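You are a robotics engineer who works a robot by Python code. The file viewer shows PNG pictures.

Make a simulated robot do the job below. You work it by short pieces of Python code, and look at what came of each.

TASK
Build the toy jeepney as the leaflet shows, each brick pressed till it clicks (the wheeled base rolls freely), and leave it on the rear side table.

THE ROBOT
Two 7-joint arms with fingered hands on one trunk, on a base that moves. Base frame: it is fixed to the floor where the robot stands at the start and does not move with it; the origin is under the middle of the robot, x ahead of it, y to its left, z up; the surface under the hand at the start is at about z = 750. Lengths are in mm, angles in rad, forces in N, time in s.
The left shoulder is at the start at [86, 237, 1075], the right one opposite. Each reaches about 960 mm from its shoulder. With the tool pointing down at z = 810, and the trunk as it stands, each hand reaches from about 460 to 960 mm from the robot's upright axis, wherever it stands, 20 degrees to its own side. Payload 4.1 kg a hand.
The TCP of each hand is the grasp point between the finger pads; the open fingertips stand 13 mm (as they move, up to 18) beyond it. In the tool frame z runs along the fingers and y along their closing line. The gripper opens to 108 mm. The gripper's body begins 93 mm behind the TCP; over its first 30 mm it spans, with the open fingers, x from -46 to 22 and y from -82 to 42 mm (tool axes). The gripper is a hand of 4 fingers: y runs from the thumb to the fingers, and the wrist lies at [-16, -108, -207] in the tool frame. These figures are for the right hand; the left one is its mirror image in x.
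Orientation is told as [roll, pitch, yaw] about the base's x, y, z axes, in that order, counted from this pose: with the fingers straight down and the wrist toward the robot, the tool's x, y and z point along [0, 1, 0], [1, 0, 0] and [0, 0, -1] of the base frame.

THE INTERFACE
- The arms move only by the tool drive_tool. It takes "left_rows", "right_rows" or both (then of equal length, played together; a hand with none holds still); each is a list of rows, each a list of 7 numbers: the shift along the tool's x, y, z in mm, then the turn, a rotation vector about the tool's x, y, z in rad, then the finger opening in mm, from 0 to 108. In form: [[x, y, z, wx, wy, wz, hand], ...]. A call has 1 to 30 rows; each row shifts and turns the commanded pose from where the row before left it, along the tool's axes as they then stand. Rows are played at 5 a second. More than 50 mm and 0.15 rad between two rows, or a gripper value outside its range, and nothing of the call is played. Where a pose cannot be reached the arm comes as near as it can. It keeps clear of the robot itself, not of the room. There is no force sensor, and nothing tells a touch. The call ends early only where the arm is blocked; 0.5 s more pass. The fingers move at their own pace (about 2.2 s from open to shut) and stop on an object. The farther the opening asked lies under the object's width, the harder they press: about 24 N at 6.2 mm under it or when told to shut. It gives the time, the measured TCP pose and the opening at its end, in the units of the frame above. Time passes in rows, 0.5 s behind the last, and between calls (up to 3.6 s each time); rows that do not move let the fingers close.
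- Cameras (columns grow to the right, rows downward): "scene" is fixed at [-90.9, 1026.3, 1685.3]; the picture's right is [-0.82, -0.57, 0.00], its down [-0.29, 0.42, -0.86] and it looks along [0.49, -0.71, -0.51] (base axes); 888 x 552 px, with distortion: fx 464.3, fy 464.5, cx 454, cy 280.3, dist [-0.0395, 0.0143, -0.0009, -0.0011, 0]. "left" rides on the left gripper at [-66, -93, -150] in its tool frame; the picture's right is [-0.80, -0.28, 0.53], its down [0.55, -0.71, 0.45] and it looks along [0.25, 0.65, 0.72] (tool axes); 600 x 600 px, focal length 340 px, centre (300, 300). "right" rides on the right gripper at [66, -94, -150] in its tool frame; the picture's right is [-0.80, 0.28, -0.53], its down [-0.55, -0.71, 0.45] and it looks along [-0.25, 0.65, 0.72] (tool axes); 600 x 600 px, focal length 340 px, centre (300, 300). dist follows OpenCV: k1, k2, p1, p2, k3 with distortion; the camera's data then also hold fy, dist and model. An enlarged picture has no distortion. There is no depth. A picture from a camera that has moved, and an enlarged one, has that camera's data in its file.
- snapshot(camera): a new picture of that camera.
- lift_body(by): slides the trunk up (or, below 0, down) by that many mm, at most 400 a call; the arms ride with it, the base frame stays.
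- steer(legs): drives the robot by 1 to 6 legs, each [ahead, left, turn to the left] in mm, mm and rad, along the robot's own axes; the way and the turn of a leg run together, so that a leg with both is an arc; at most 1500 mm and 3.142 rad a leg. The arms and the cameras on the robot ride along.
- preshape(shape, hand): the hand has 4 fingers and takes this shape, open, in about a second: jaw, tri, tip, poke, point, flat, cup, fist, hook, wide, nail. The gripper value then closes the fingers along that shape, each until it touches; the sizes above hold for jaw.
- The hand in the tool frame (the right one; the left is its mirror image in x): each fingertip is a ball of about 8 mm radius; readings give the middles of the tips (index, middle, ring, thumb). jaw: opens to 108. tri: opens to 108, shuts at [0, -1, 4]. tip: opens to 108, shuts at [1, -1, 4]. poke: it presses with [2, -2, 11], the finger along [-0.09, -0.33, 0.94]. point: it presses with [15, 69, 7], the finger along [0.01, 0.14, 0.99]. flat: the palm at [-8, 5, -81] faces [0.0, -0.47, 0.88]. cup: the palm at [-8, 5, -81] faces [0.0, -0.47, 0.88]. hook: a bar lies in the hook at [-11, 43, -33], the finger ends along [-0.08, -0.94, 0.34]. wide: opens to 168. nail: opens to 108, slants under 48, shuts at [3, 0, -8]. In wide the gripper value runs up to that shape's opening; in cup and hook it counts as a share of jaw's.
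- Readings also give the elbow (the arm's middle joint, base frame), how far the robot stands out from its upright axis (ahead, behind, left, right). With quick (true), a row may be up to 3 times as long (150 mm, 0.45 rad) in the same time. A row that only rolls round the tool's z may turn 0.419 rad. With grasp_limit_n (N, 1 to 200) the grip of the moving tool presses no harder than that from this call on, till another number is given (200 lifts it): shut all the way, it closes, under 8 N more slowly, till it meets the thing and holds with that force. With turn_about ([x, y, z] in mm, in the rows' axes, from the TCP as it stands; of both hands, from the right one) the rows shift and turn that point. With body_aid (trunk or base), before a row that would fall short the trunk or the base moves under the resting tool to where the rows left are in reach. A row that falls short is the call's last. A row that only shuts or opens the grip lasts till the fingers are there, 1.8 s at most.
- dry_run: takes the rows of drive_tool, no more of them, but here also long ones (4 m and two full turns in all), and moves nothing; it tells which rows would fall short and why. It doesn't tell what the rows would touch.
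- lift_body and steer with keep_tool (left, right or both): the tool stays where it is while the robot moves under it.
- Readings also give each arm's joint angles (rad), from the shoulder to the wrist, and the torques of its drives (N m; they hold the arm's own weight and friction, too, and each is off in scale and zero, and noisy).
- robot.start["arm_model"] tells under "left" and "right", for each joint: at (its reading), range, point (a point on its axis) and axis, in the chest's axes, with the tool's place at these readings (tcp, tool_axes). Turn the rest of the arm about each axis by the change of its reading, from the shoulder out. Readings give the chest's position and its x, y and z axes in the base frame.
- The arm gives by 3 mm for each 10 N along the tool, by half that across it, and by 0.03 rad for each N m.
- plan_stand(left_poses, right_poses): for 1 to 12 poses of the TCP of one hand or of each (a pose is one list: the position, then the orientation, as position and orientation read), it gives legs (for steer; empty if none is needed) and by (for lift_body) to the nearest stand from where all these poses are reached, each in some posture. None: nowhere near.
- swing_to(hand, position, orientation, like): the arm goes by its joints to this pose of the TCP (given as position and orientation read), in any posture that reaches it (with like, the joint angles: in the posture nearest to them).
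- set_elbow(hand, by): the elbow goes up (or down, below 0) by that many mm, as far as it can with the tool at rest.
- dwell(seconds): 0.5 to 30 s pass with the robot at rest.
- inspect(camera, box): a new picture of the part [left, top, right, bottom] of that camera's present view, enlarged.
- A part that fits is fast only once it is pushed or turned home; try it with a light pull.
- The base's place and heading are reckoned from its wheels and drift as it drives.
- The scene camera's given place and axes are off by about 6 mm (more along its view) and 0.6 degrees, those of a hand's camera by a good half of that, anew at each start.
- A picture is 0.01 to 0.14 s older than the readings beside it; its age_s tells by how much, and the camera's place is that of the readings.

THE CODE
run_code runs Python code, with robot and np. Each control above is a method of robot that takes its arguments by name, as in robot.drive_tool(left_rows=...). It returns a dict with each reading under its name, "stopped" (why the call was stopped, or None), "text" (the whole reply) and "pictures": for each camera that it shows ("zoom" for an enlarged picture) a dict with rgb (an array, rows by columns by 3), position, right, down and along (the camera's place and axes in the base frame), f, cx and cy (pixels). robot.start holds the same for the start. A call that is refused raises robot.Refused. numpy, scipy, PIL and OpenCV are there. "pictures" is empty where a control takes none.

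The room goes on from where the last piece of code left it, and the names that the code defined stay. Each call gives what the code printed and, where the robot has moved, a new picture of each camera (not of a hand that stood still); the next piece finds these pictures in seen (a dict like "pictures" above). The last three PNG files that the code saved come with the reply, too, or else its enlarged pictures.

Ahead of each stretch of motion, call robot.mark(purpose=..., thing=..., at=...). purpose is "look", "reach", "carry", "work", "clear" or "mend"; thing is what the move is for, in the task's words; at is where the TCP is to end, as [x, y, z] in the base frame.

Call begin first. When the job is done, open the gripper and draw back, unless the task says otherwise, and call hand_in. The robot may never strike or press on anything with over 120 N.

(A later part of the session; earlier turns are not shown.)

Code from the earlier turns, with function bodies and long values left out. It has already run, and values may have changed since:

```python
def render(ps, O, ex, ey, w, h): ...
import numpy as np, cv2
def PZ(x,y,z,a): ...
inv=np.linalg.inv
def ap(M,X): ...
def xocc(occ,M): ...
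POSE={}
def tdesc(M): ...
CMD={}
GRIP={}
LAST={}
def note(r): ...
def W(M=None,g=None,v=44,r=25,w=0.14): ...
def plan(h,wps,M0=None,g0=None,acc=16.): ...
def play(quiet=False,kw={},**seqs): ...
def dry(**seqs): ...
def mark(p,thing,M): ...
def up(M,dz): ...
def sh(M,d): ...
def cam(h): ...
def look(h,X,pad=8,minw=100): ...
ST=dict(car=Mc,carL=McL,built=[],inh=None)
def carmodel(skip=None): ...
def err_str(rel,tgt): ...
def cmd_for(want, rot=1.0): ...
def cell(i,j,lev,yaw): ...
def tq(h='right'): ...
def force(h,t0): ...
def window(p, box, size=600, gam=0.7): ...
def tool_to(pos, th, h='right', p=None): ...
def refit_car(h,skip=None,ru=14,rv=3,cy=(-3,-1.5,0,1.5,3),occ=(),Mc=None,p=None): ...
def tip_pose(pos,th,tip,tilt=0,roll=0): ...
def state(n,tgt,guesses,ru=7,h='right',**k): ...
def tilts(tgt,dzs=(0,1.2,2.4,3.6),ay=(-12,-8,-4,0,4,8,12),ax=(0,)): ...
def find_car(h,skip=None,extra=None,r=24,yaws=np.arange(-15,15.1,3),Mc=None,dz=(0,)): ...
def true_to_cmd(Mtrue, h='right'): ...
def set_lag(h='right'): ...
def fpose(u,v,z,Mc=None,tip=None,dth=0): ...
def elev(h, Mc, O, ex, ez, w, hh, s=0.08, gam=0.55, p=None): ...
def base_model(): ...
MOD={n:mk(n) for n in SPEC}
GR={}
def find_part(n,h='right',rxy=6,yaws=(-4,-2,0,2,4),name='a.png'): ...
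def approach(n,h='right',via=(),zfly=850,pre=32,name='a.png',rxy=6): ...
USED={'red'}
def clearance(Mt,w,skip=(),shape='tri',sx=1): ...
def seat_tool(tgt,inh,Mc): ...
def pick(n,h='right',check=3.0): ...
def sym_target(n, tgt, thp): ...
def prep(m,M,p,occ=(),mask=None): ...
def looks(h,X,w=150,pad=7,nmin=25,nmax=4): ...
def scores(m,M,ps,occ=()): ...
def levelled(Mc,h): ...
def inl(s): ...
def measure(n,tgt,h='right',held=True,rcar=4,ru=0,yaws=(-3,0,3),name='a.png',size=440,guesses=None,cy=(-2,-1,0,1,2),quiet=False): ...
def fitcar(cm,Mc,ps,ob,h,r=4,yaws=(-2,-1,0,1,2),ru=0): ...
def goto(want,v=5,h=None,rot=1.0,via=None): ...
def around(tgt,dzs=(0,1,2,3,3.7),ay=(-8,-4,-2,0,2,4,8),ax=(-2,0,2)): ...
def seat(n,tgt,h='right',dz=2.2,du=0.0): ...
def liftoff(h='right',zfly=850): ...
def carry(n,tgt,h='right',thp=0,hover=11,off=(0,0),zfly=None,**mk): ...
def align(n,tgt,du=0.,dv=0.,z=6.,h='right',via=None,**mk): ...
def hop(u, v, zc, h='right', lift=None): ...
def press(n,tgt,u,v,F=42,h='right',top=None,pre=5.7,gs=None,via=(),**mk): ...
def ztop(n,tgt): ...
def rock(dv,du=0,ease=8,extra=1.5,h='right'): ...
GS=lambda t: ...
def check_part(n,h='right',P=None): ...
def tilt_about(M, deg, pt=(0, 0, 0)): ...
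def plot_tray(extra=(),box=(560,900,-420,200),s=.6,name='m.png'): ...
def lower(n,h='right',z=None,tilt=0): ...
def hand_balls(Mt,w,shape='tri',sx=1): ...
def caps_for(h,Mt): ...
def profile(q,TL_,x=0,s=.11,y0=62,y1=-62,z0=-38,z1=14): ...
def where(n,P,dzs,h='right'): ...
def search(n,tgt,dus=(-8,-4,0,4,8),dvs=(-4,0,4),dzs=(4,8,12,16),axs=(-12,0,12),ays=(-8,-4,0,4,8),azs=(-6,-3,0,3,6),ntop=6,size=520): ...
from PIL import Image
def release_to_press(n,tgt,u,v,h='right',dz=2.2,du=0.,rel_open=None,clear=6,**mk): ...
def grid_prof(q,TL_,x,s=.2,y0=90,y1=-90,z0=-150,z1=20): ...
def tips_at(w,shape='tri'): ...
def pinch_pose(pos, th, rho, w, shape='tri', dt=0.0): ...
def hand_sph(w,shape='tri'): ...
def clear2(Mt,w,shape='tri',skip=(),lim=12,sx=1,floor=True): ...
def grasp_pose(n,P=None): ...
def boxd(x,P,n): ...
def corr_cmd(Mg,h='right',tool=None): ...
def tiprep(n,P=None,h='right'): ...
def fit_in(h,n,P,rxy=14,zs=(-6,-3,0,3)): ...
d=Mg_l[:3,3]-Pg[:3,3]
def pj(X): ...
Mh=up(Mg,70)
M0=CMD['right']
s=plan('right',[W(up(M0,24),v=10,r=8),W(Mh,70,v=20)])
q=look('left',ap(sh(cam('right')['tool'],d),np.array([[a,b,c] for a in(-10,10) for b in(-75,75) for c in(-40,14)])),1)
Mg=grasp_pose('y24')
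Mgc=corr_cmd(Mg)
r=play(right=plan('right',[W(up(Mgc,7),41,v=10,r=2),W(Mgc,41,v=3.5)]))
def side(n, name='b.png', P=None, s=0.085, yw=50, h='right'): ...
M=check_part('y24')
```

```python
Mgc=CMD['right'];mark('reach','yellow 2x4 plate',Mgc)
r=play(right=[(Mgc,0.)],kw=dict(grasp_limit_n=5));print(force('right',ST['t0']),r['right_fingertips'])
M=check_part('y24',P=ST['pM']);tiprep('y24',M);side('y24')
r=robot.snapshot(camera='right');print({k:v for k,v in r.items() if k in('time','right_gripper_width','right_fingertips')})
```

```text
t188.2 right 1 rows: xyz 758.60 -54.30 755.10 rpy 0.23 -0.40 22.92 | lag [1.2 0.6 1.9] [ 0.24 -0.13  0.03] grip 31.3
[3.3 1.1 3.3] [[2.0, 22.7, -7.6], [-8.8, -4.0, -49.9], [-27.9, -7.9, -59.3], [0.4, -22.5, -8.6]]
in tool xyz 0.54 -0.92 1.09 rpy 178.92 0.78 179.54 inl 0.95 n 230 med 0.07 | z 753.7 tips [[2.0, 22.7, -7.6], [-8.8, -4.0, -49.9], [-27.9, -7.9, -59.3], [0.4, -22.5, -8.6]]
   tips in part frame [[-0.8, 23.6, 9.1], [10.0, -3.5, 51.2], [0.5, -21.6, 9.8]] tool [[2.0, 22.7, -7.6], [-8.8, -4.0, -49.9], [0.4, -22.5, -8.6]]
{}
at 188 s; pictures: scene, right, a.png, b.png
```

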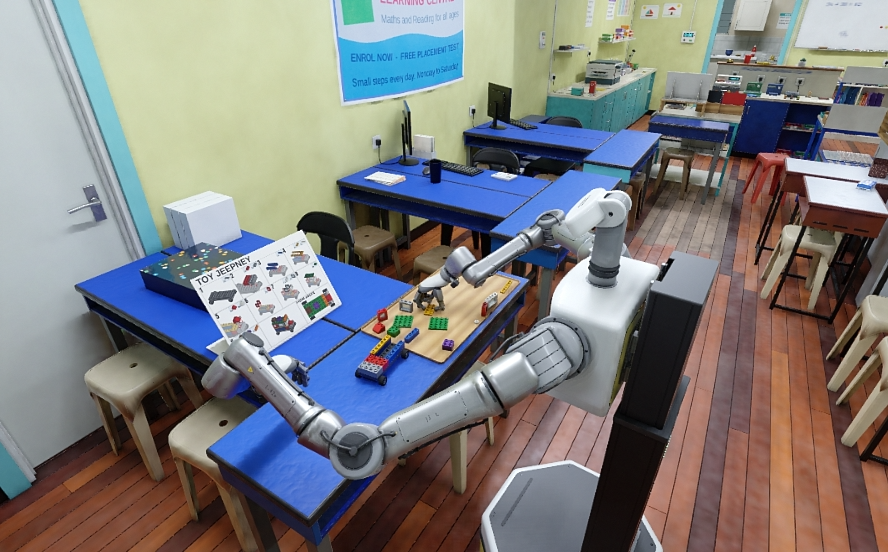

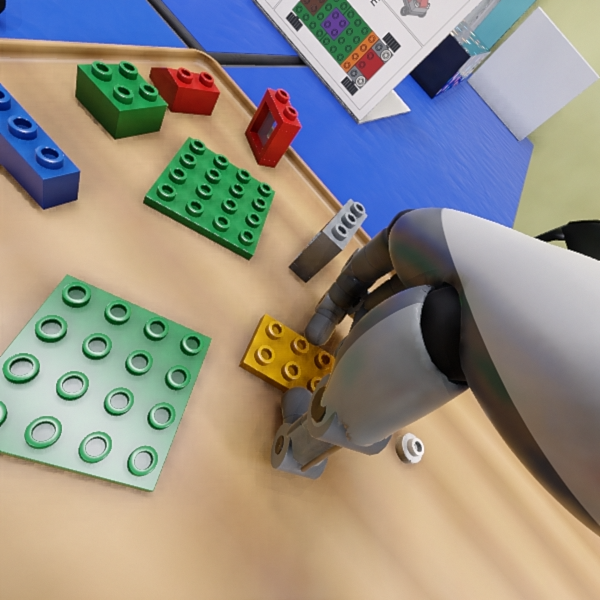

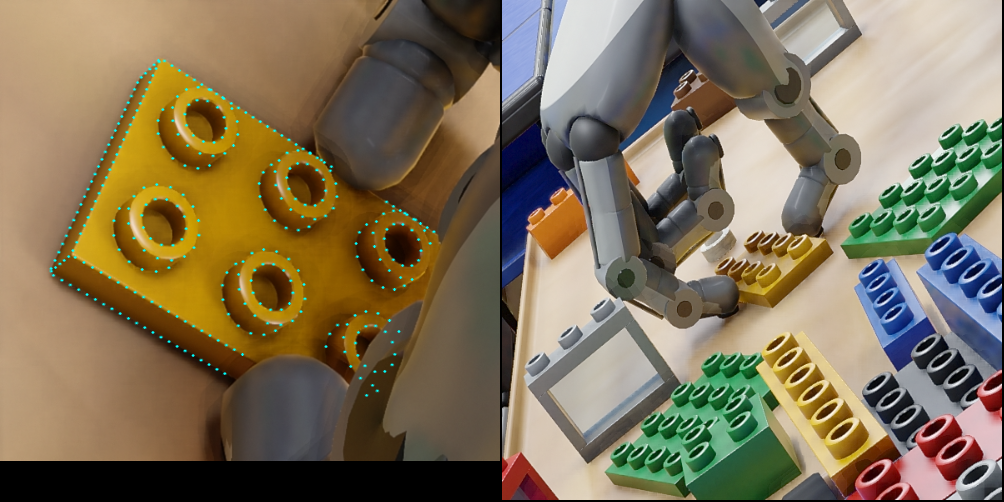

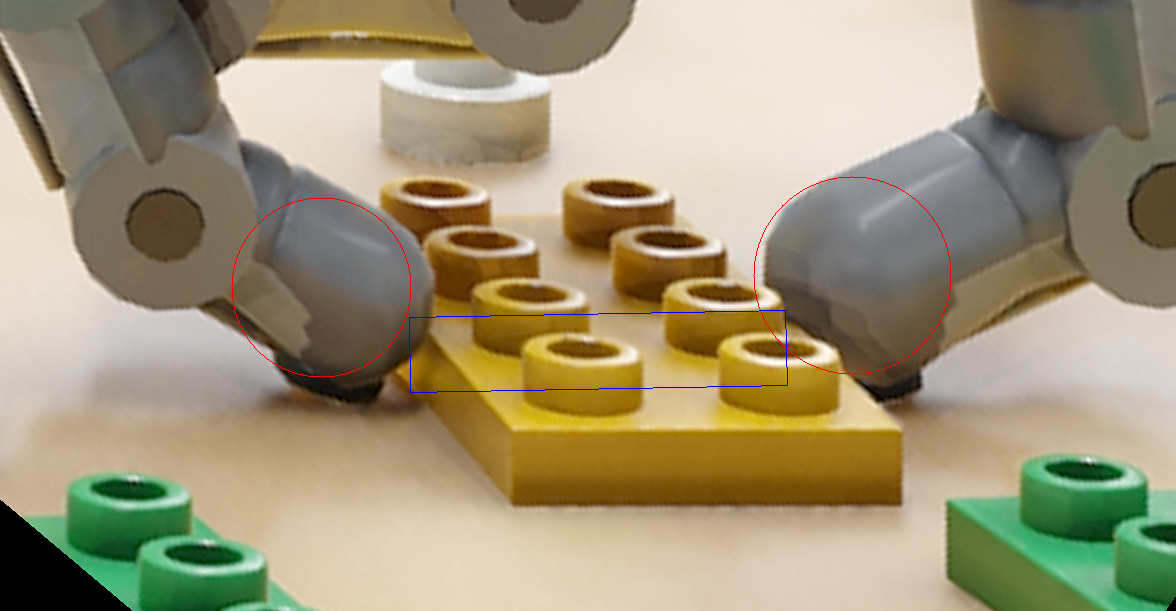

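```python
r=play(right=[(Mgc,0.)]*2,kw=dict(grasp_limit_n=2.5));print(force('right',ST['t0']),r['right_fingertips'])
M=check_part('y24',P=ST['pM']);tiprep('y24',M);side('y24')
```

```text
t189.2 right 2 rows: xyz 758.00 -53.60 754.60 rpy 0.29 -0.40 22.92 | lag [0.6 1.3 1.4] [ 0.3  -0.11  0.03] grip 23.7
[2.  1.8 4.2] [[2.4, 18.6, -8.4], [-8.9, -3.7, -56.0], [-27.8, -7.1, -63.8], [0.2, -20.2, -8.6]]
in tool xyz 0.55 -0.16 1.73 rpy 179.17 0.97 177.92 inl 0.96 n 219 med 0.06 | z 752.9 tips [[2.4, 18.6, -8.4], [-8.9, -3.7, -56.0], [-27.8, -7.1, -63.8], [0.2, -20.2, -8.6]]
   tips in part frame [[-0.4, 17.2, 10.3], [10.3, -5.8, 57.7], [0.4, -21.6, 10.2]] tool [[2.4, 18.6, -8.4], [-8.9, -3.7, -56.0], [0.2, -20.2, -8.6]]
at 189 s; pictures: scene, right, a.png, b.png
```

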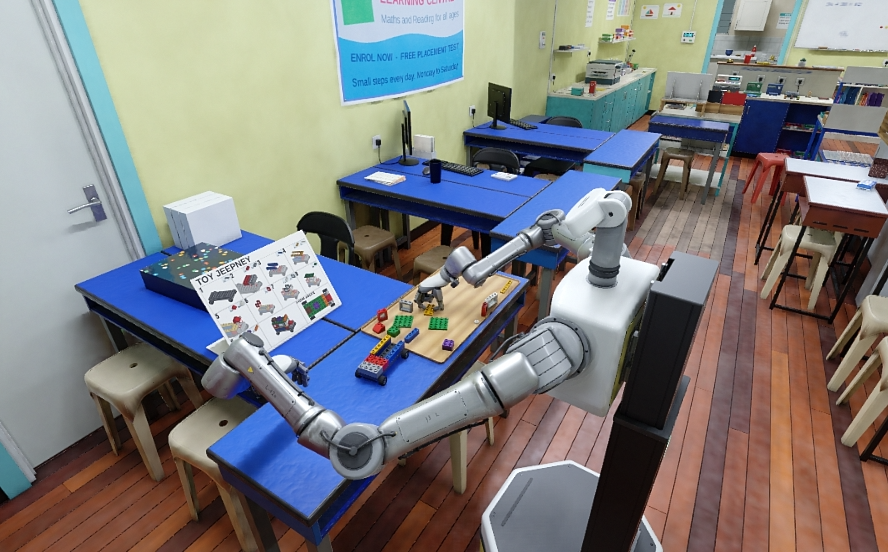

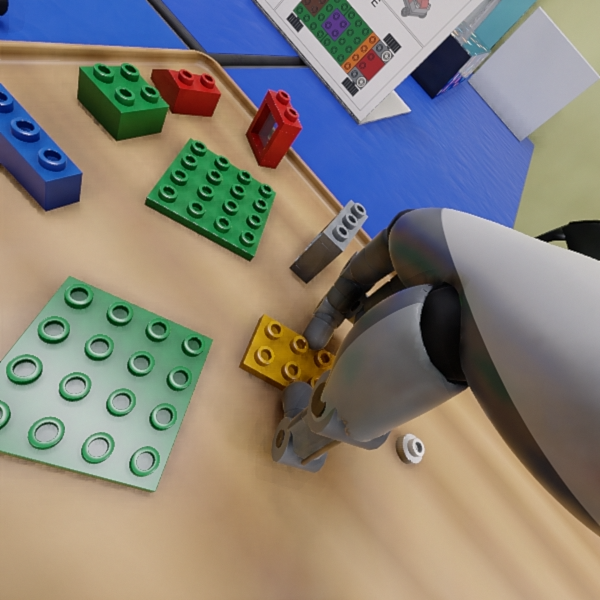

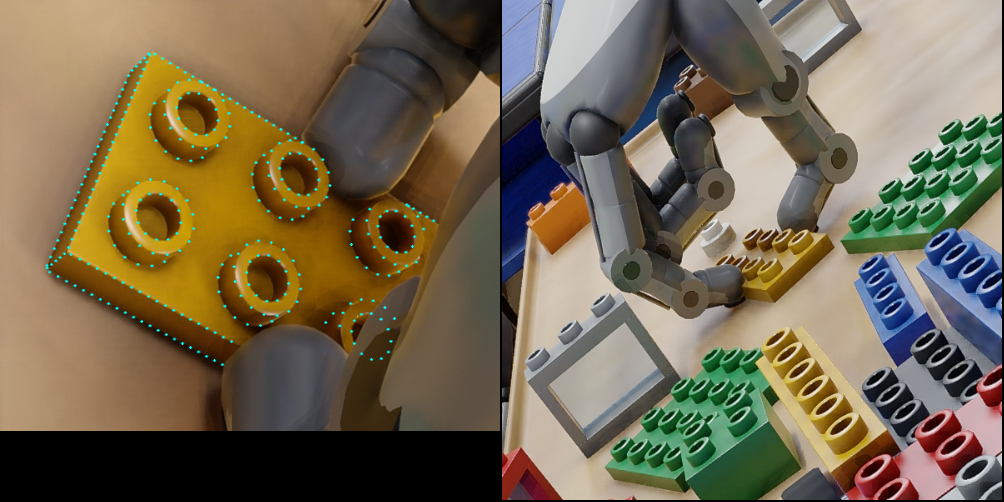

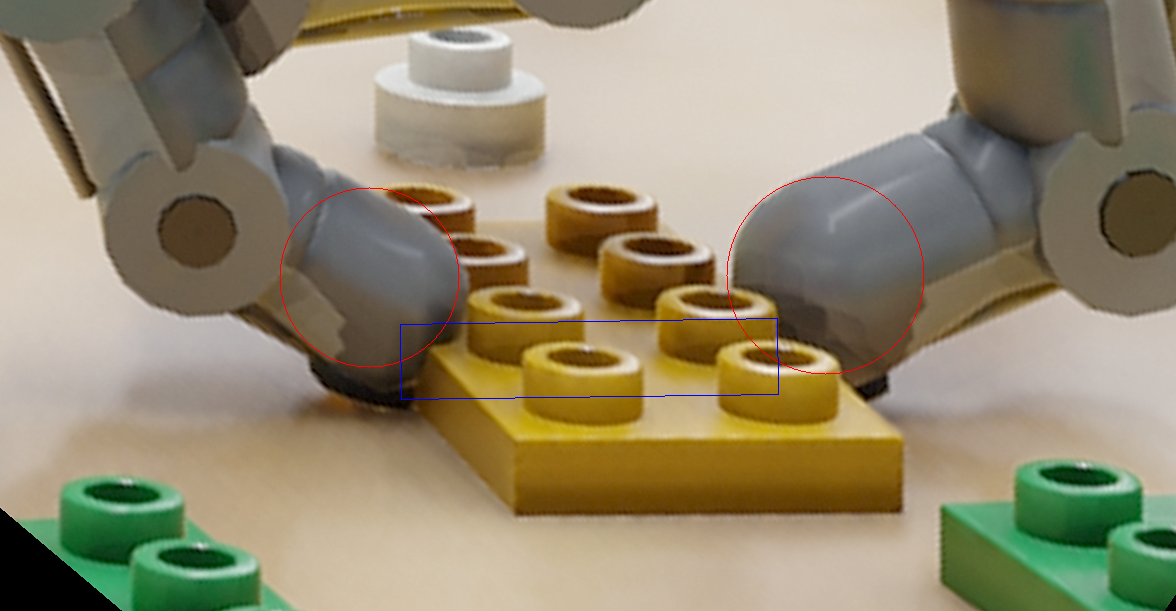

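```python
r=play(right=[(Mgc,0.)]*2,kw=dict(grasp_limit_n=5));print(force('right',ST['t0']),r['right_fingertips'])
M=check_part('y24',P=ST['pM']);tiprep('y24',M);side('y24')
```

```text
t190.0 right 2 rows: xyz 757.80 -53.80 754.70 rpy 0.23 -0.29 22.92 | lag [0.4 1.1 1.5] [ 0.2  -0.02  0.03] grip 23.9
[1.5 1.4 4.9] [[2.4, 18.6, -8.4], [-8.8, -2.7, -60.9], [-27.2, -5.3, -67.4], [-0.3, -20.2, -9.9]]
in tool xyz 0.82 -0.16 2.15 rpy 179.34 0.74 176.52 inl 0.95 n 221 med 0.06 | z 752.6 tips [[2.4, 18.6, -8.4], [-8.8, -2.7, -60.9], [-27.2, -5.3, -67.4], [-0.3, -20.2, -9.9]]
   tips in part frame [[0.3, 17.3, 10.6], [10.4, -4.9, 62.9], [0.7, -21.6, 11.9]] tool [[2.4, 18.6, -8.4], [-8.8, -2.7, -60.9], [-0.3, -20.2, -9.9]]
at 190 s; pictures: scene, a.png, b.png
```

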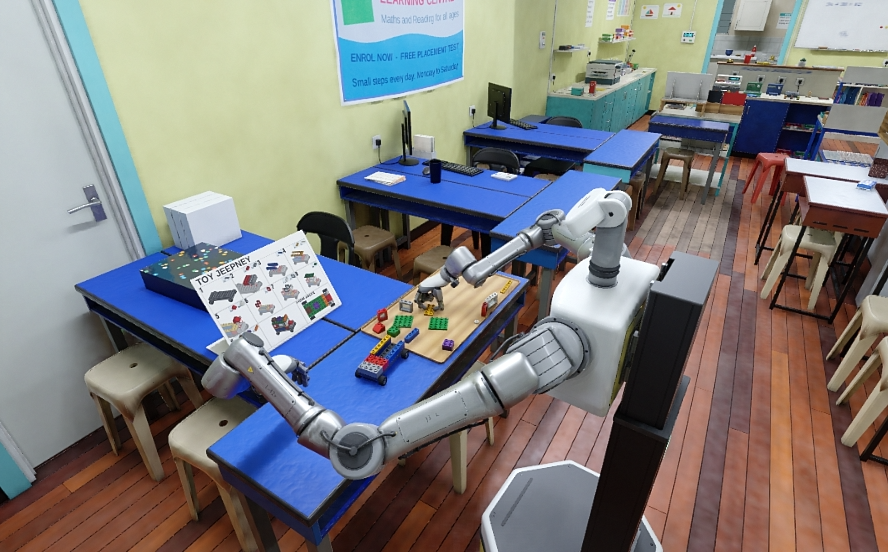

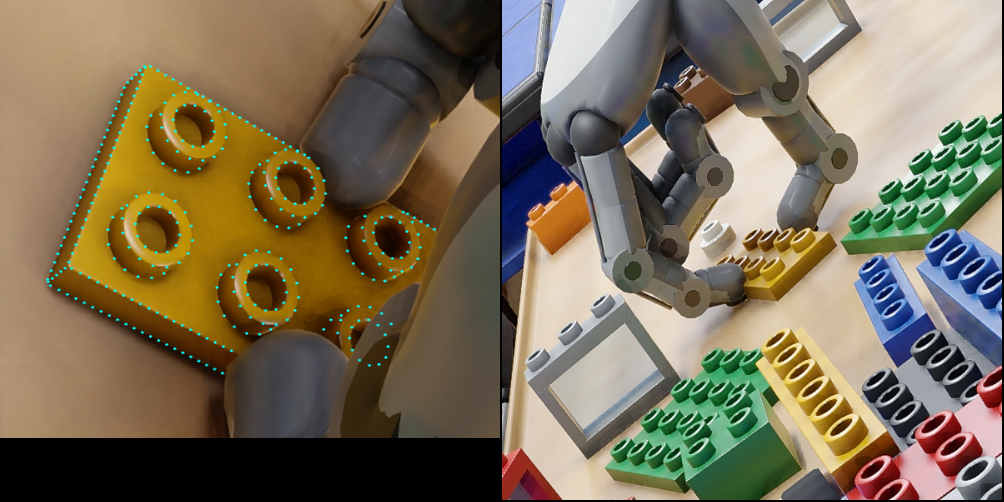

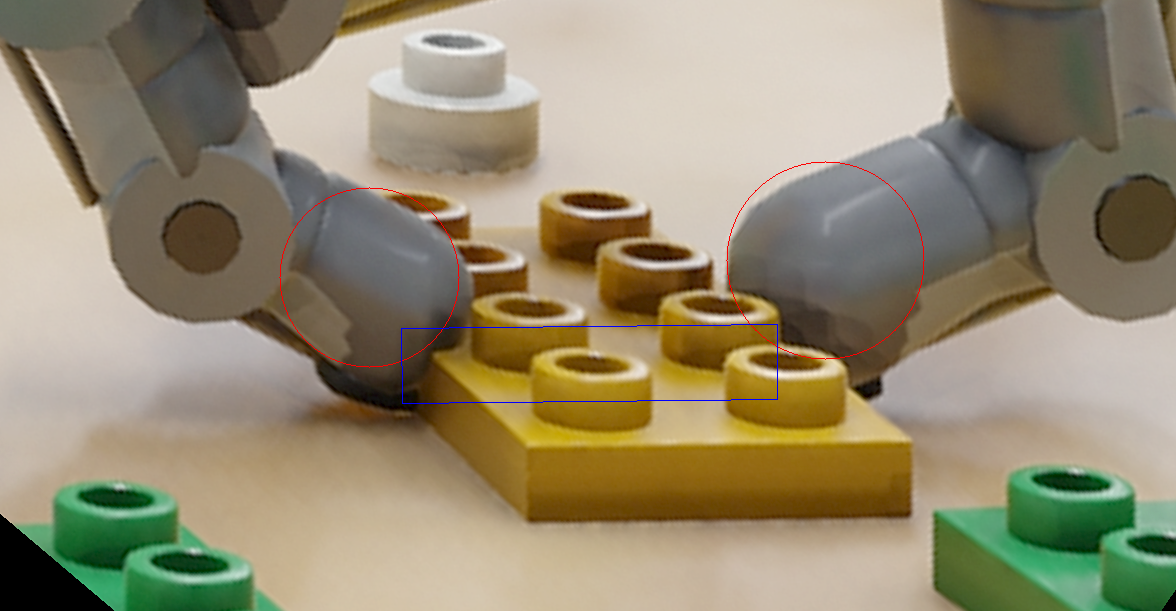

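```python
ST['inh']=inv(ST['pp']['tool'])@ST['pM'];P0=ST['pM'].copy()
mark('carry','yellow 2x4 plate',up(Mgc,16))
r=play(right=[(up(Mgc,3),0.),(up(Mgc,9),0.),(up(Mgc,16),0.)]);print(r['right_fingertips'])
M=where('y24',P0,(0,7,14));tiprep('y24',M);side('y24')
```

```text
t190.9 right 3 rows: xyz 758.40 -55.10 770.70 rpy 0.23 -0.29 22.80 | lag [ 1.  -0.2  1.5] [ 0.2  -0.02 -0.09] grip 22.3
[[2.4, 18.6, -8.4], [-8.0, -3.3, -62.3], [-27.2, -5.6, -69.1], [0.6, -19.1, -8.8]]
y24 xyz 760.48 -54.06 764.11 rpy 0.98 -10.36 -63.86 inl 0.93 n 220 med 0.07 | in tool xyz 0.22 0.61 4.75 rpy -179.18 10.52 176.72
   tips in part frame [[-1.3, 16.3, 15.1], [8.0, -6.4, 68.8], [-1.7, -21.4, 15.3]] tool [[2.4, 18.6, -8.4], [-8.0, -3.3, -62.3], [0.6, -19.1, -8.8]]
at 191 s; pictures: scene, right, a.png, b.png
```

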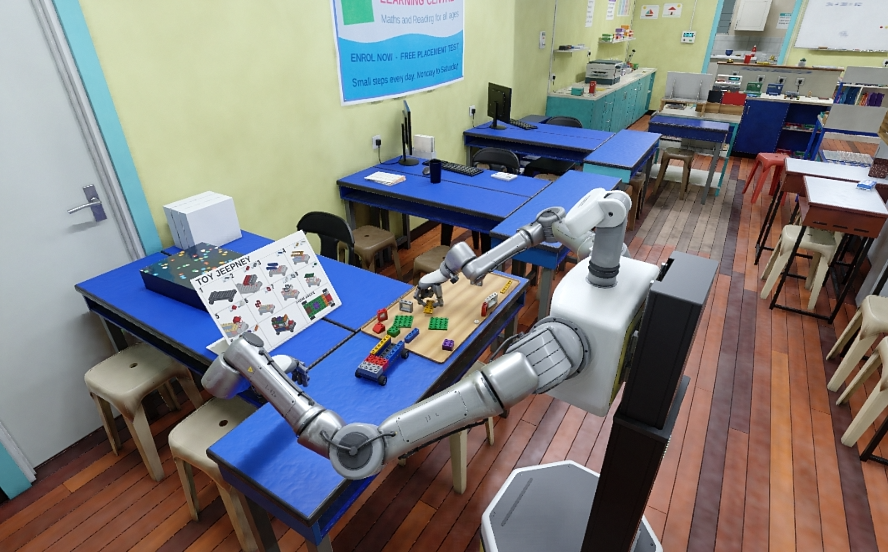

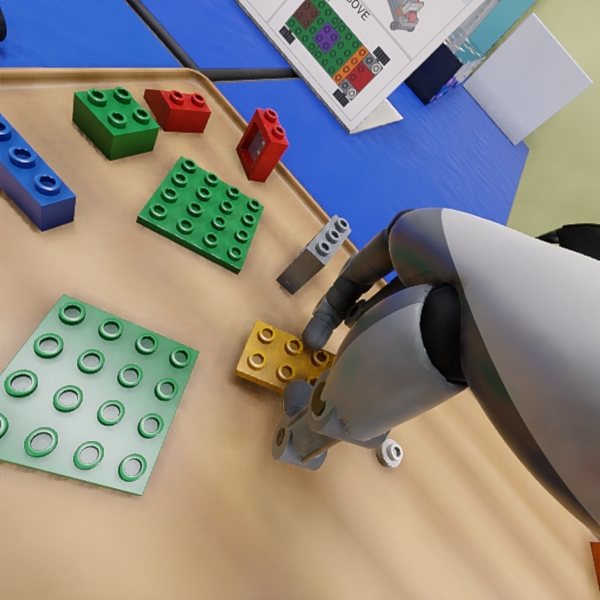

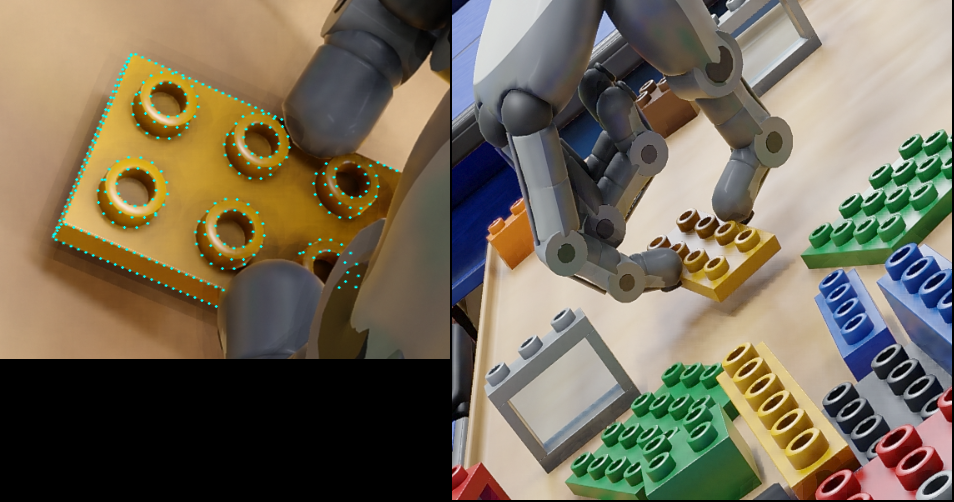

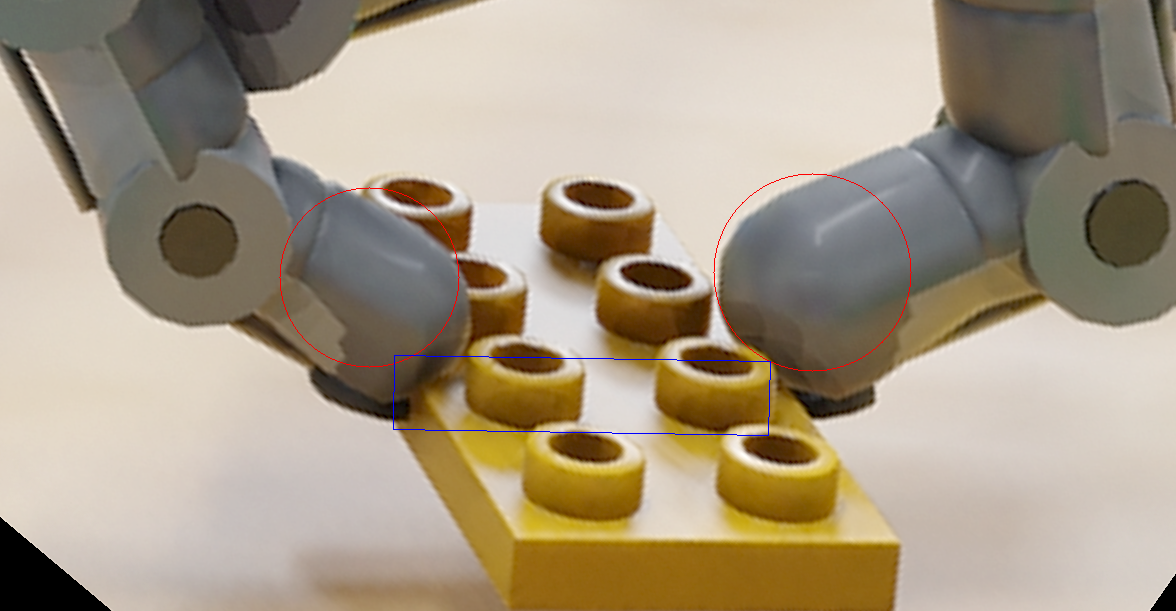

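```python
ST['inh']=inv(ST['pp']['tool'])@ST['pM'];USED.add('y24');GR['y24']['z']=8
n='y24';tgt=sym_target(n,cell(6.5,1.5,3,90),90);ST['tgt']=tgt
Mh=seat_tool(sh(tgt,(2.5,0,12)),ST['inh'],ST['car']);print(tdesc(Mh))
M0=CMD['right'];mark('carry',GR[n]['name'],Mh)
s=plan('right',[W(up(M0,838-M0[2,3]),r=22,v=20),W(up(Mh,838-Mh[2,3]),r=14,v=36),W(Mh,v=10)],acc=10)
d_=dry(right=s);print(len(s),d_.split('\n')[0])
assert d_.startswith('every')
r=play(right=s);print(r['right_fingertips'])
rel=measure(n,tgt,size=600);set_lag('right')
```

```text
xyz 686.26 301.24 817.49 rpy 10.46 1.42 97.18
17 every row is in reach
t195.3 right 17 rows: xyz 686.00 301.90 817.50 rpy 10.54 1.49 97.23 | lag [-0.3  0.7  0. ] [-0.08  0.07  0.05] grip 16.6
[[1.8, 13.8, -9.5], [-8.0, -3.3, -62.3], [-27.2, -5.6, -69.1], [1.0, -15.3, -10.0]]
 r: du 10.10 dv 0.31 dz 11.63 | rot 1.19 0.97 -3.52 [0.89 n 204; car 0.90 n 242]
 l: du 9.06 dv 0.56 dz 12.85 | rot 1.24 1.26 -3.26 [0.88 n 255; car 0.82 n 128]
=> du 9.35 dv 0.50 dz 12.97 | rot 1.30 1.33 -3.41  (sd [0.13 0.08 0.1 ])  car 692.6 266.9 782.3 yaw 100.5
   in hand xyz 0.42 3.24 3.77 rpy 179.92 9.29 -179.86
at 195 s; pictures: scene, right, a.png
```

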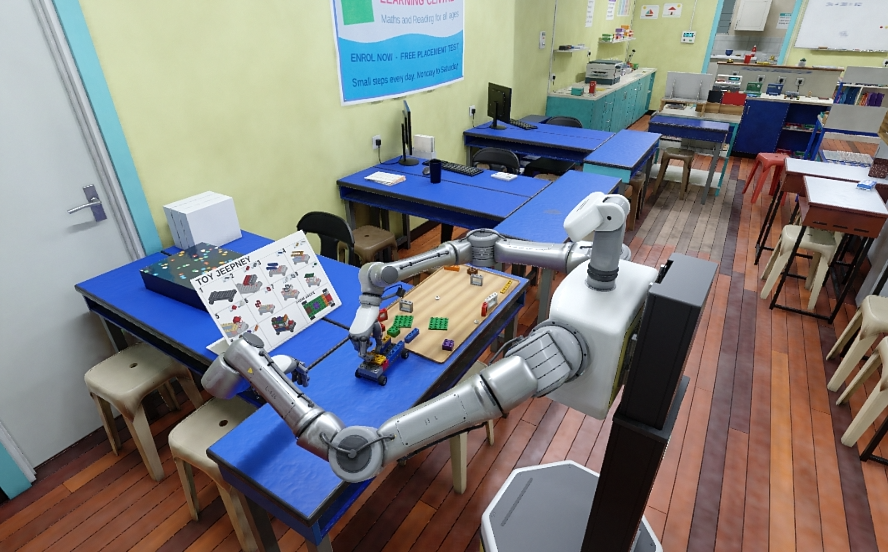

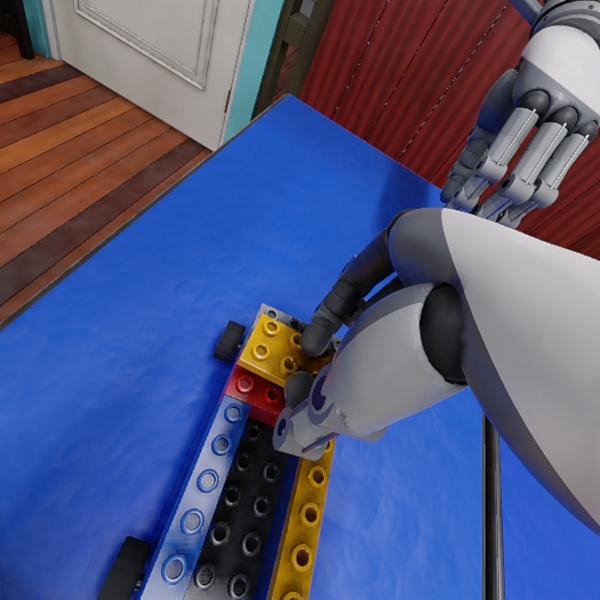

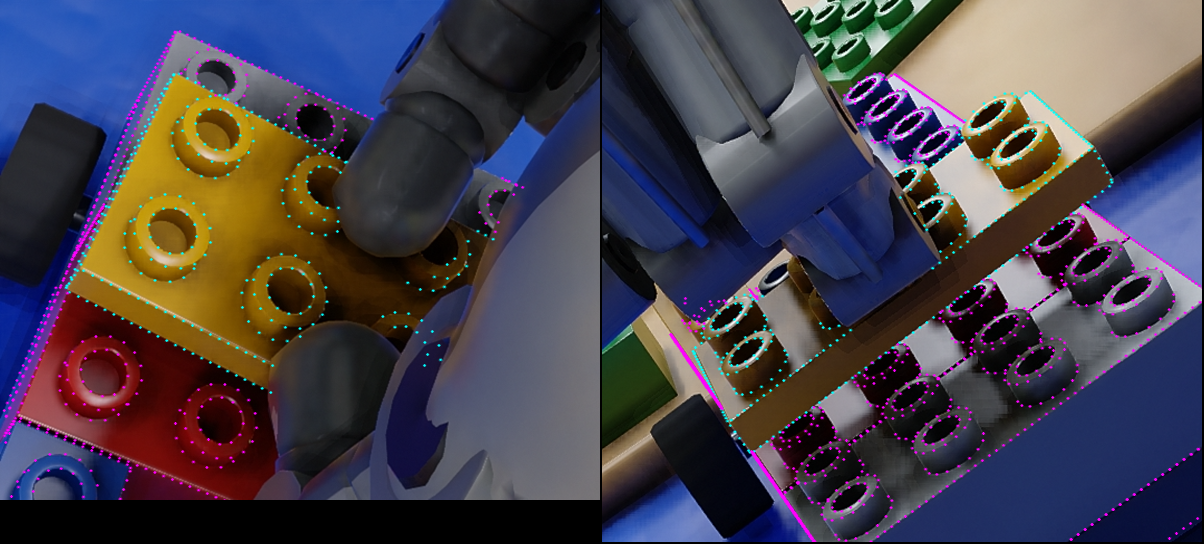

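```python
ok=align(n,tgt,du=0.6,z=5.6,via=sh(tgt,(1.6,0,11.0)),size=600);print(ok,LAST['right_fingertips'])
```

```text
t196.2 right 3 rows: xyz 686.70 291.40 810.50 rpy 9.22 0.06 100.84 | lag [-1.8 -1.3  0.4] [-0.01  0.02  0.27] grip 16.6
 r: du 0.59 dv 0.70 dz 4.66 | rot 0.14 -0.29 0.25 [0.93 n 204; car 0.86 n 217]
 l: du 0.42 dv 0.80 dz 6.12 | rot -0.09 -0.34 0.74 [0.91 n 284; car 0.86 n 119]
=> du -0.09 dv 0.82 dz 5.93 | rot 0.05 -0.14 0.43  (sd [0.13 0.07 0.1 ])  car 692.3 266.2 781.2 yaw 100.5
   in hand xyz 0.45 3.30 3.70 rpy 179.99 9.33 179.90
True [[1.8, 13.8, -9.5], [-8.0, -3.3, -62.3], [-27.2, -5.6, -69.1], [1.0, -15.3, -10.0]]
at 196 s; pictures: scene, right, a.png
```

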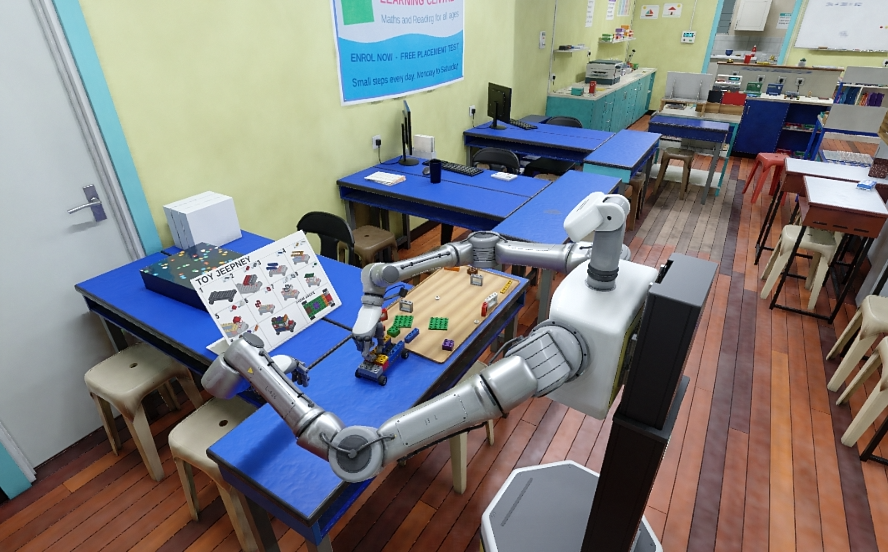

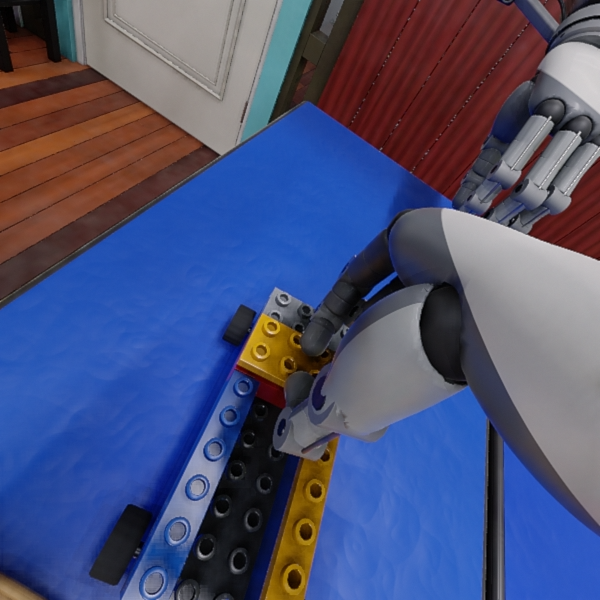

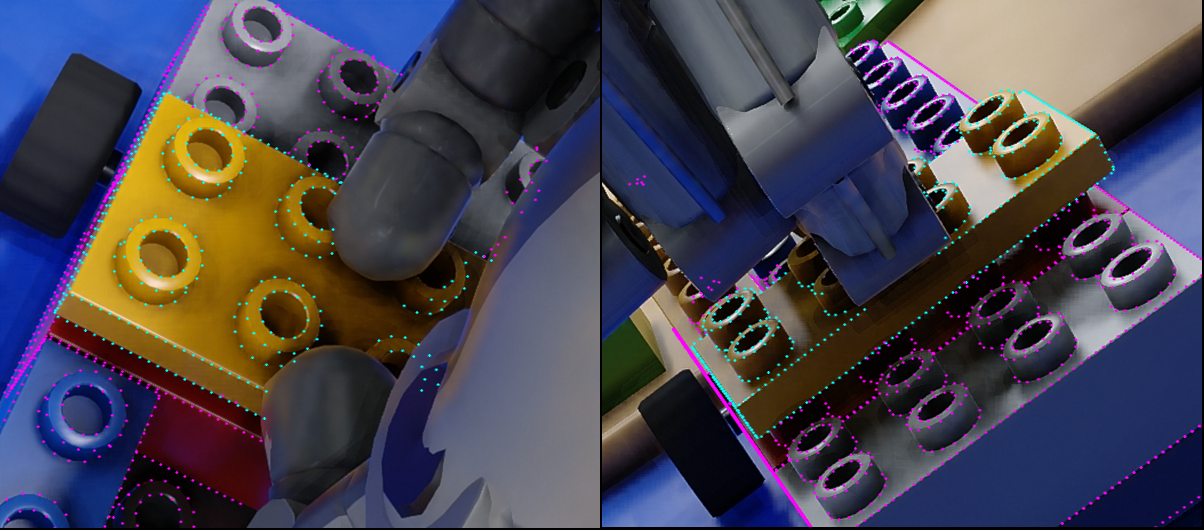

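```python
def reshape(shape,h='right'):
    r=note(robot.preshape(shape=shape,hand=h));GRIP[h]=108.;return r
def set_and_clear(n,tgt,u,v,ro,h='right',dz=2.6,du=0.,lift=26,**mk):
    # set the nail-held part down, let go, turn to the pressing pose above it and take the three-finger shape
    g=GR[n];s,M2=seat(n,tgt,h,dz,du);play(**{h:s},quiet=True)
    A=fpose(u,v,ztop(n,tgt)+3.7+6);mark('work',g['name'],A)
    play(**{h:[(M2,ro),(M2,ro)]},kw=dict(grasp_limit_n=200),quiet=True);print('open',LAST[h+'_gripper_width'])
    zc=max(M2[2,3]+lift,A[2,3]+10)
    play(**{h:plan(h,[W(up(M2,zc-M2[2,3]),ro,v=10,r=5),W(up(A,zc-A[2,3]),70,v=22)])})
    reshape('tri',h)
    play(**{h:plan(h,[W(A,70,v=8)])+[(A,70)]*2});ST['t0']=tq(h)
    rel=measure(n,tgt,held=False,guesses=[up(tgt,3.7)]+tilts(tgt,(2.5,3.7,4.5),(-3,0,3),np.arange(-12,13,4)),**mk);set_lag(h);return rel
rel=set_and_clear(n,tgt,32,1.5,39,du=0.3,size=600)
```

```text
open 41.2
t202.5 right 17 rows: xyz 643.00 288.50 845.70 rpy 0.06 0.00 10.66 | lag [-1.6  0.5  1.2] [0.06 0.01 0.17] grip 69.3
t205.1 right 6 rows: xyz 644.40 287.00 834.50 rpy -0.06 0.11 10.77 | lag [-0.2 -1.  -0. ] [-0.08  0.1   0.28] grip 68.7
 r: du -0.10 dv -0.59 dz 3.17 | rot 1.49 -7.31 0.37 [0.97 n 219; car 0.84 n 834]
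 l: du 0.49 dv 0.79 dz 3.90 | rot 2.33 -7.14 -0.91 [0.90 n 298; car 0.50 n 151]
=> du 0.26 dv 0.57 dz 3.92 | rot 2.42 -7.05 -0.22  (sd [0.14 0.08 0.11])  car 695.0 255.4 782.1 yaw 99.7
   tips [[50.4, 2.9, 48.4], [31.9, 1.7, 49.4], [35.0, 86.8, 49.4]]
at 205 s; pictures: scene, right, a.png
```

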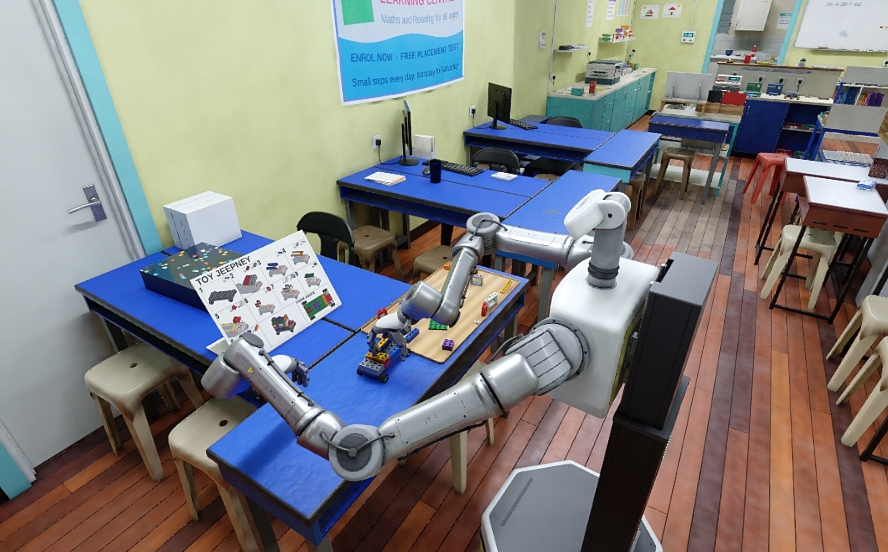

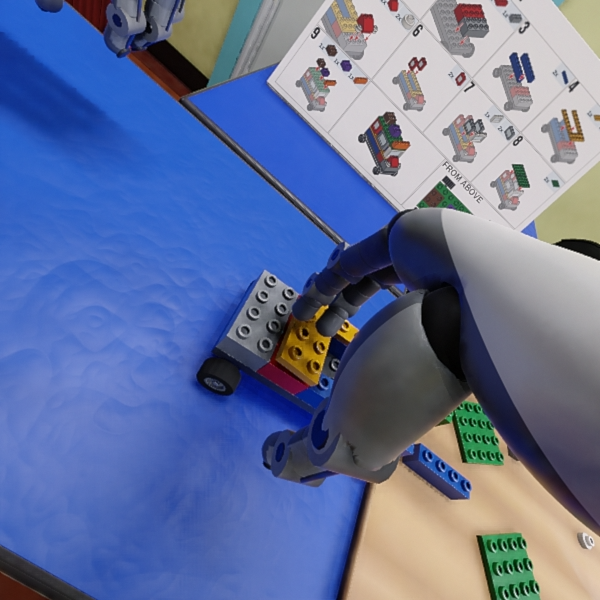

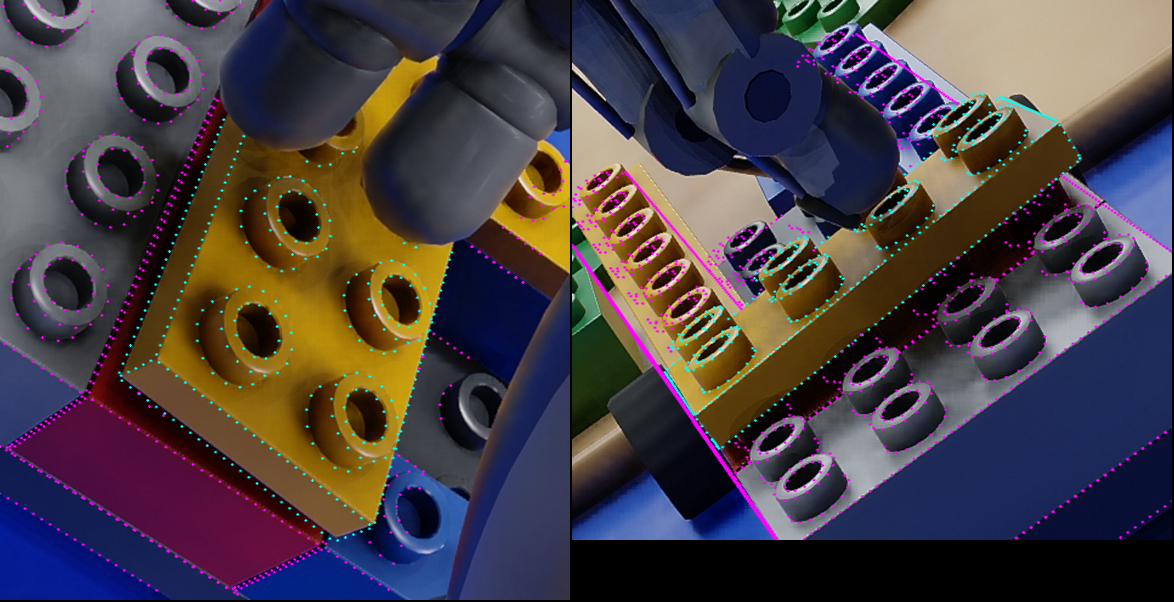

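```python
refit_car('left',skip=None,ru=14,Mc=sh(ST['car'],(0,-4,-2.5)),occ=xocc(MOD['y24'].occ,sh(ST['car'],(0,-4,-2.5))@ST['rel']))
rel=measure(n,tgt,held=False,guesses=[ST['rel']],size=600);set_lag('right')
```

```text
left car [(np.float64(0.52), [695.5, 252.4, 779.5]), (np.float64(0.51), [695.6, 252.3, 779.4]), (np.float64(0.38), [692.8, 269.6, 779.9])] inl 0.74 n 1097 med 0.12
 r: du -0.03 dv -0.24 dz 3.57 | rot 1.54 -7.40 0.25 [0.97 n 219; car 0.91 n 104]
 l: du 1.23 dv 0.10 dz 4.22 | rot 1.98 -7.24 0.26 [0.92 n 301; car 0.82 n 964]
=> du 0.09 dv 0.13 dz 3.77 | rot 2.05 -7.20 0.13  (sd [0.13 0.08 0.11])  car 695.3 255.4 781.9 yaw 99.8
   tips [[50.4, 3.1, 48.7], [31.9, 1.9, 49.7], [35.1, 87.0, 49.8]]
at 205 s; pictures: a.png
```

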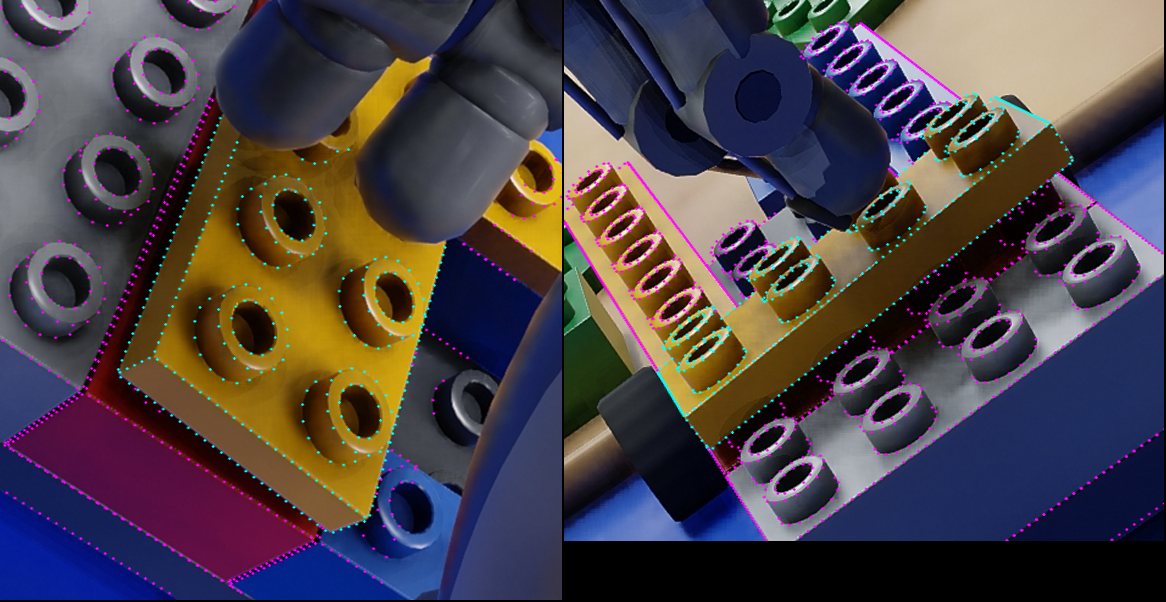

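```python
rel=press(n,tgt,32.3,2.5,F=44,pre=7,size=600)
```

```text
t207.2 right 8 rows: xyz 647.20 281.30 817.90 rpy 0.00 -2.81 10.14 | lag [ 1.6  1.4 14.6] [ 0.49 -2.77  0.38] grip 69.5
   force [ 1.2  5.5 35.7]
 r: du -0.32 dv -0.73 dz -0.77 | rot -0.34 -0.03 0.08 [0.98 n 220; car 0.94 n 106]
 l: du 1.05 dv 0.03 dz 0.44 | rot -0.04 -0.35 -0.13 [0.90 n 247; car 0.79 n 935]
=> du 0.03 dv 0.08 dz 0.04 | rot 0.02 -0.28 -0.13  (sd [0.11 0.08 0.11])  car 695.3 255.9 781.6 yaw 99.6
   tips [[43.2, 0.2, 35.2], [24.1, 0.8, 37.0], [28.6, 85.3, 31.5]]
at 207 s; pictures: scene, right, a.png
```

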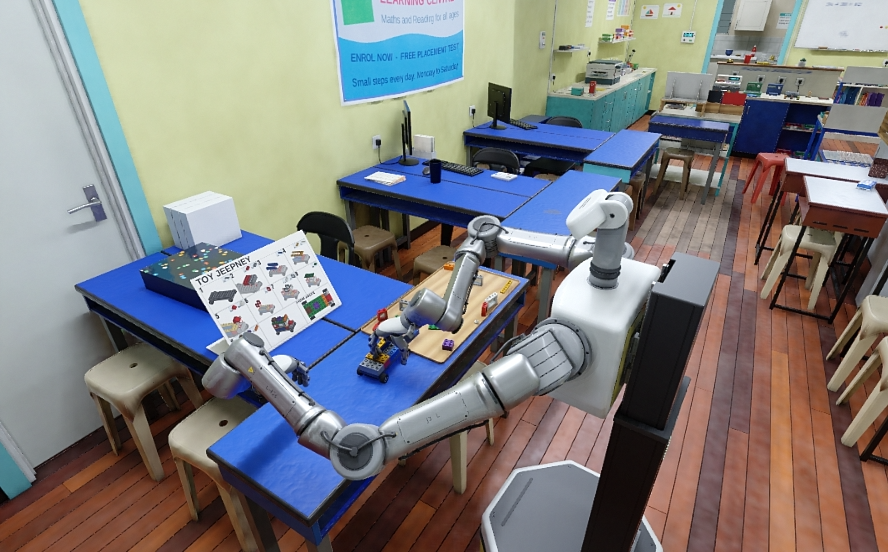

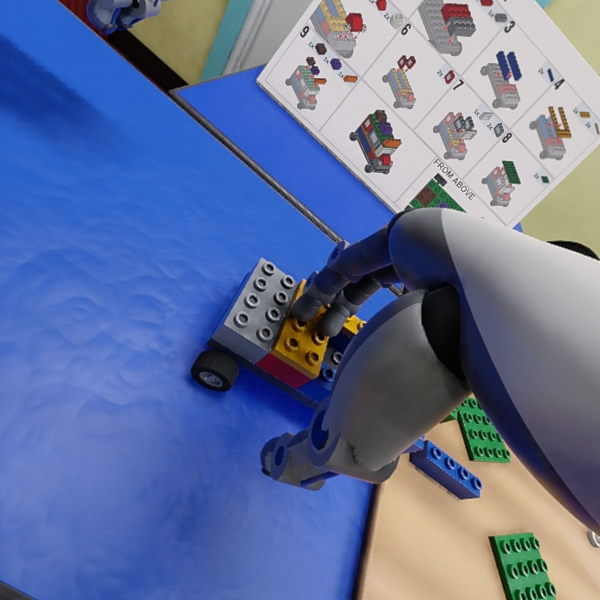

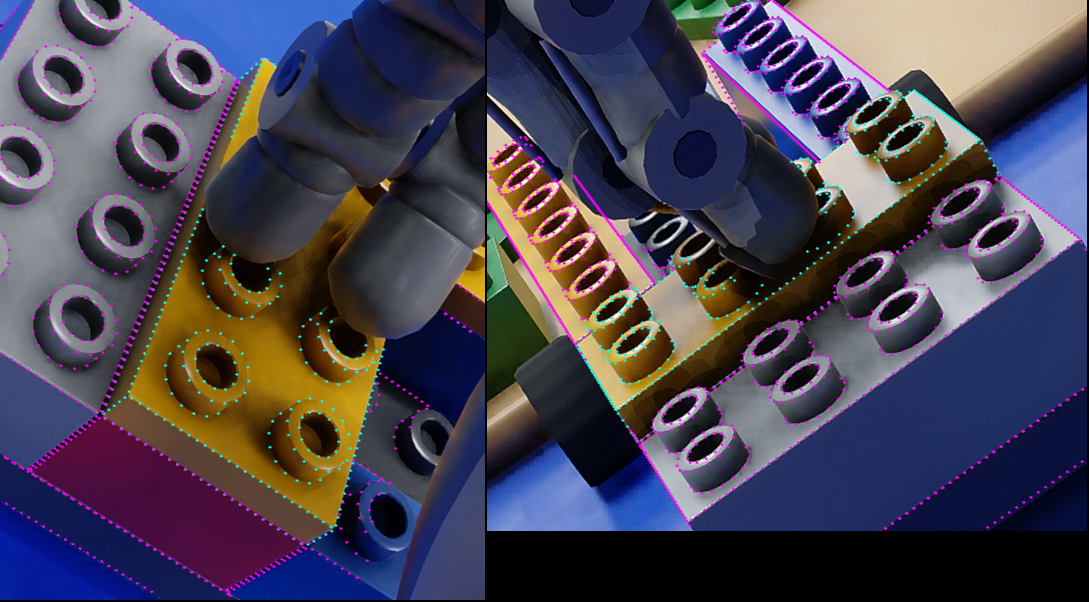

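```python
ST['built'].append((n,tgt))
def approach_nail(n,h='right',zup=846,pre=22,zfly=850,name='a.png',rxy=6,via=()):
    g=GR[n];Mg=grasp_pose(n);Mpre=up(Mg,pre);M0=CMD[h];mark('reach',g['name'],Mg)
    s1=plan(h,[W(up(M0,22),v=9,r=0),W(up(M0,zup-M0[2,3]),v=24)])
    s2=plan(h,list(via)+[W(up(Mpre,zfly-Mpre[2,3]),g['open'],r=30),W(Mpre,g['open'],v=24)],M0=s1[-1][0],g0=g['open'])
    d=dry(**{h:s1+s2})
    if not d.startswith('every'): print(d);raise RuntimeError('reach')
    play(**{h:s1},quiet=True);reshape(g['shape'],h);play(**{h:s2});print(LAST[h+'_fingertips'])
    return find_part(n,h,name=name,rxy=rxy)
n='yB';GR[n]=dict(name='yellow 1x6 plate',th=9,z=1.0,w=15.6,open=25,shape='nail',off=(-1,0.5))
Mg=grasp_pose(n);print(tdesc(Mg),clearance(Mg,25,(n,),'nail'))
print(dry(right=plan('right',[W(up(CMD['right'],45)),W(up(Mg,95)),W(Mg)])))
approach_nail(n,zup=850,zfly=852)
```

```text
xyz 612.08 -351.38 753.00 rpy 0.00 0.00 9.41 []
every row is in reach
right fingertips at the last pose, as now bent (base frame): [[654.0, -335.0, 750.0], [656.0, -354.0, 751.0], [612.0, -380.0, 814.0], [573.0, -364.0, 751.0]]
t214.7 right 19 rows: xyz 614.60 -350.90 777.00 rpy 0.06 -0.06 9.63 | lag [2.5 0.5 2. ] [ 0.07 -0.05  0.22] grip 23.8
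[[1.8, 20.5, -6.8], [-10.3, -4.5, -50.9], [-26.5, -8.6, -59.9], [0.3, -20.2, -9.0]]
yB xyz 613.88 -349.71 751.39 rpy 0.23 0.01 99.38 inl 0.85 n 232 med 0.08 moved [ 2.5  0.8 -0.6]
at 215 s; pictures: scene, right, a.png
```

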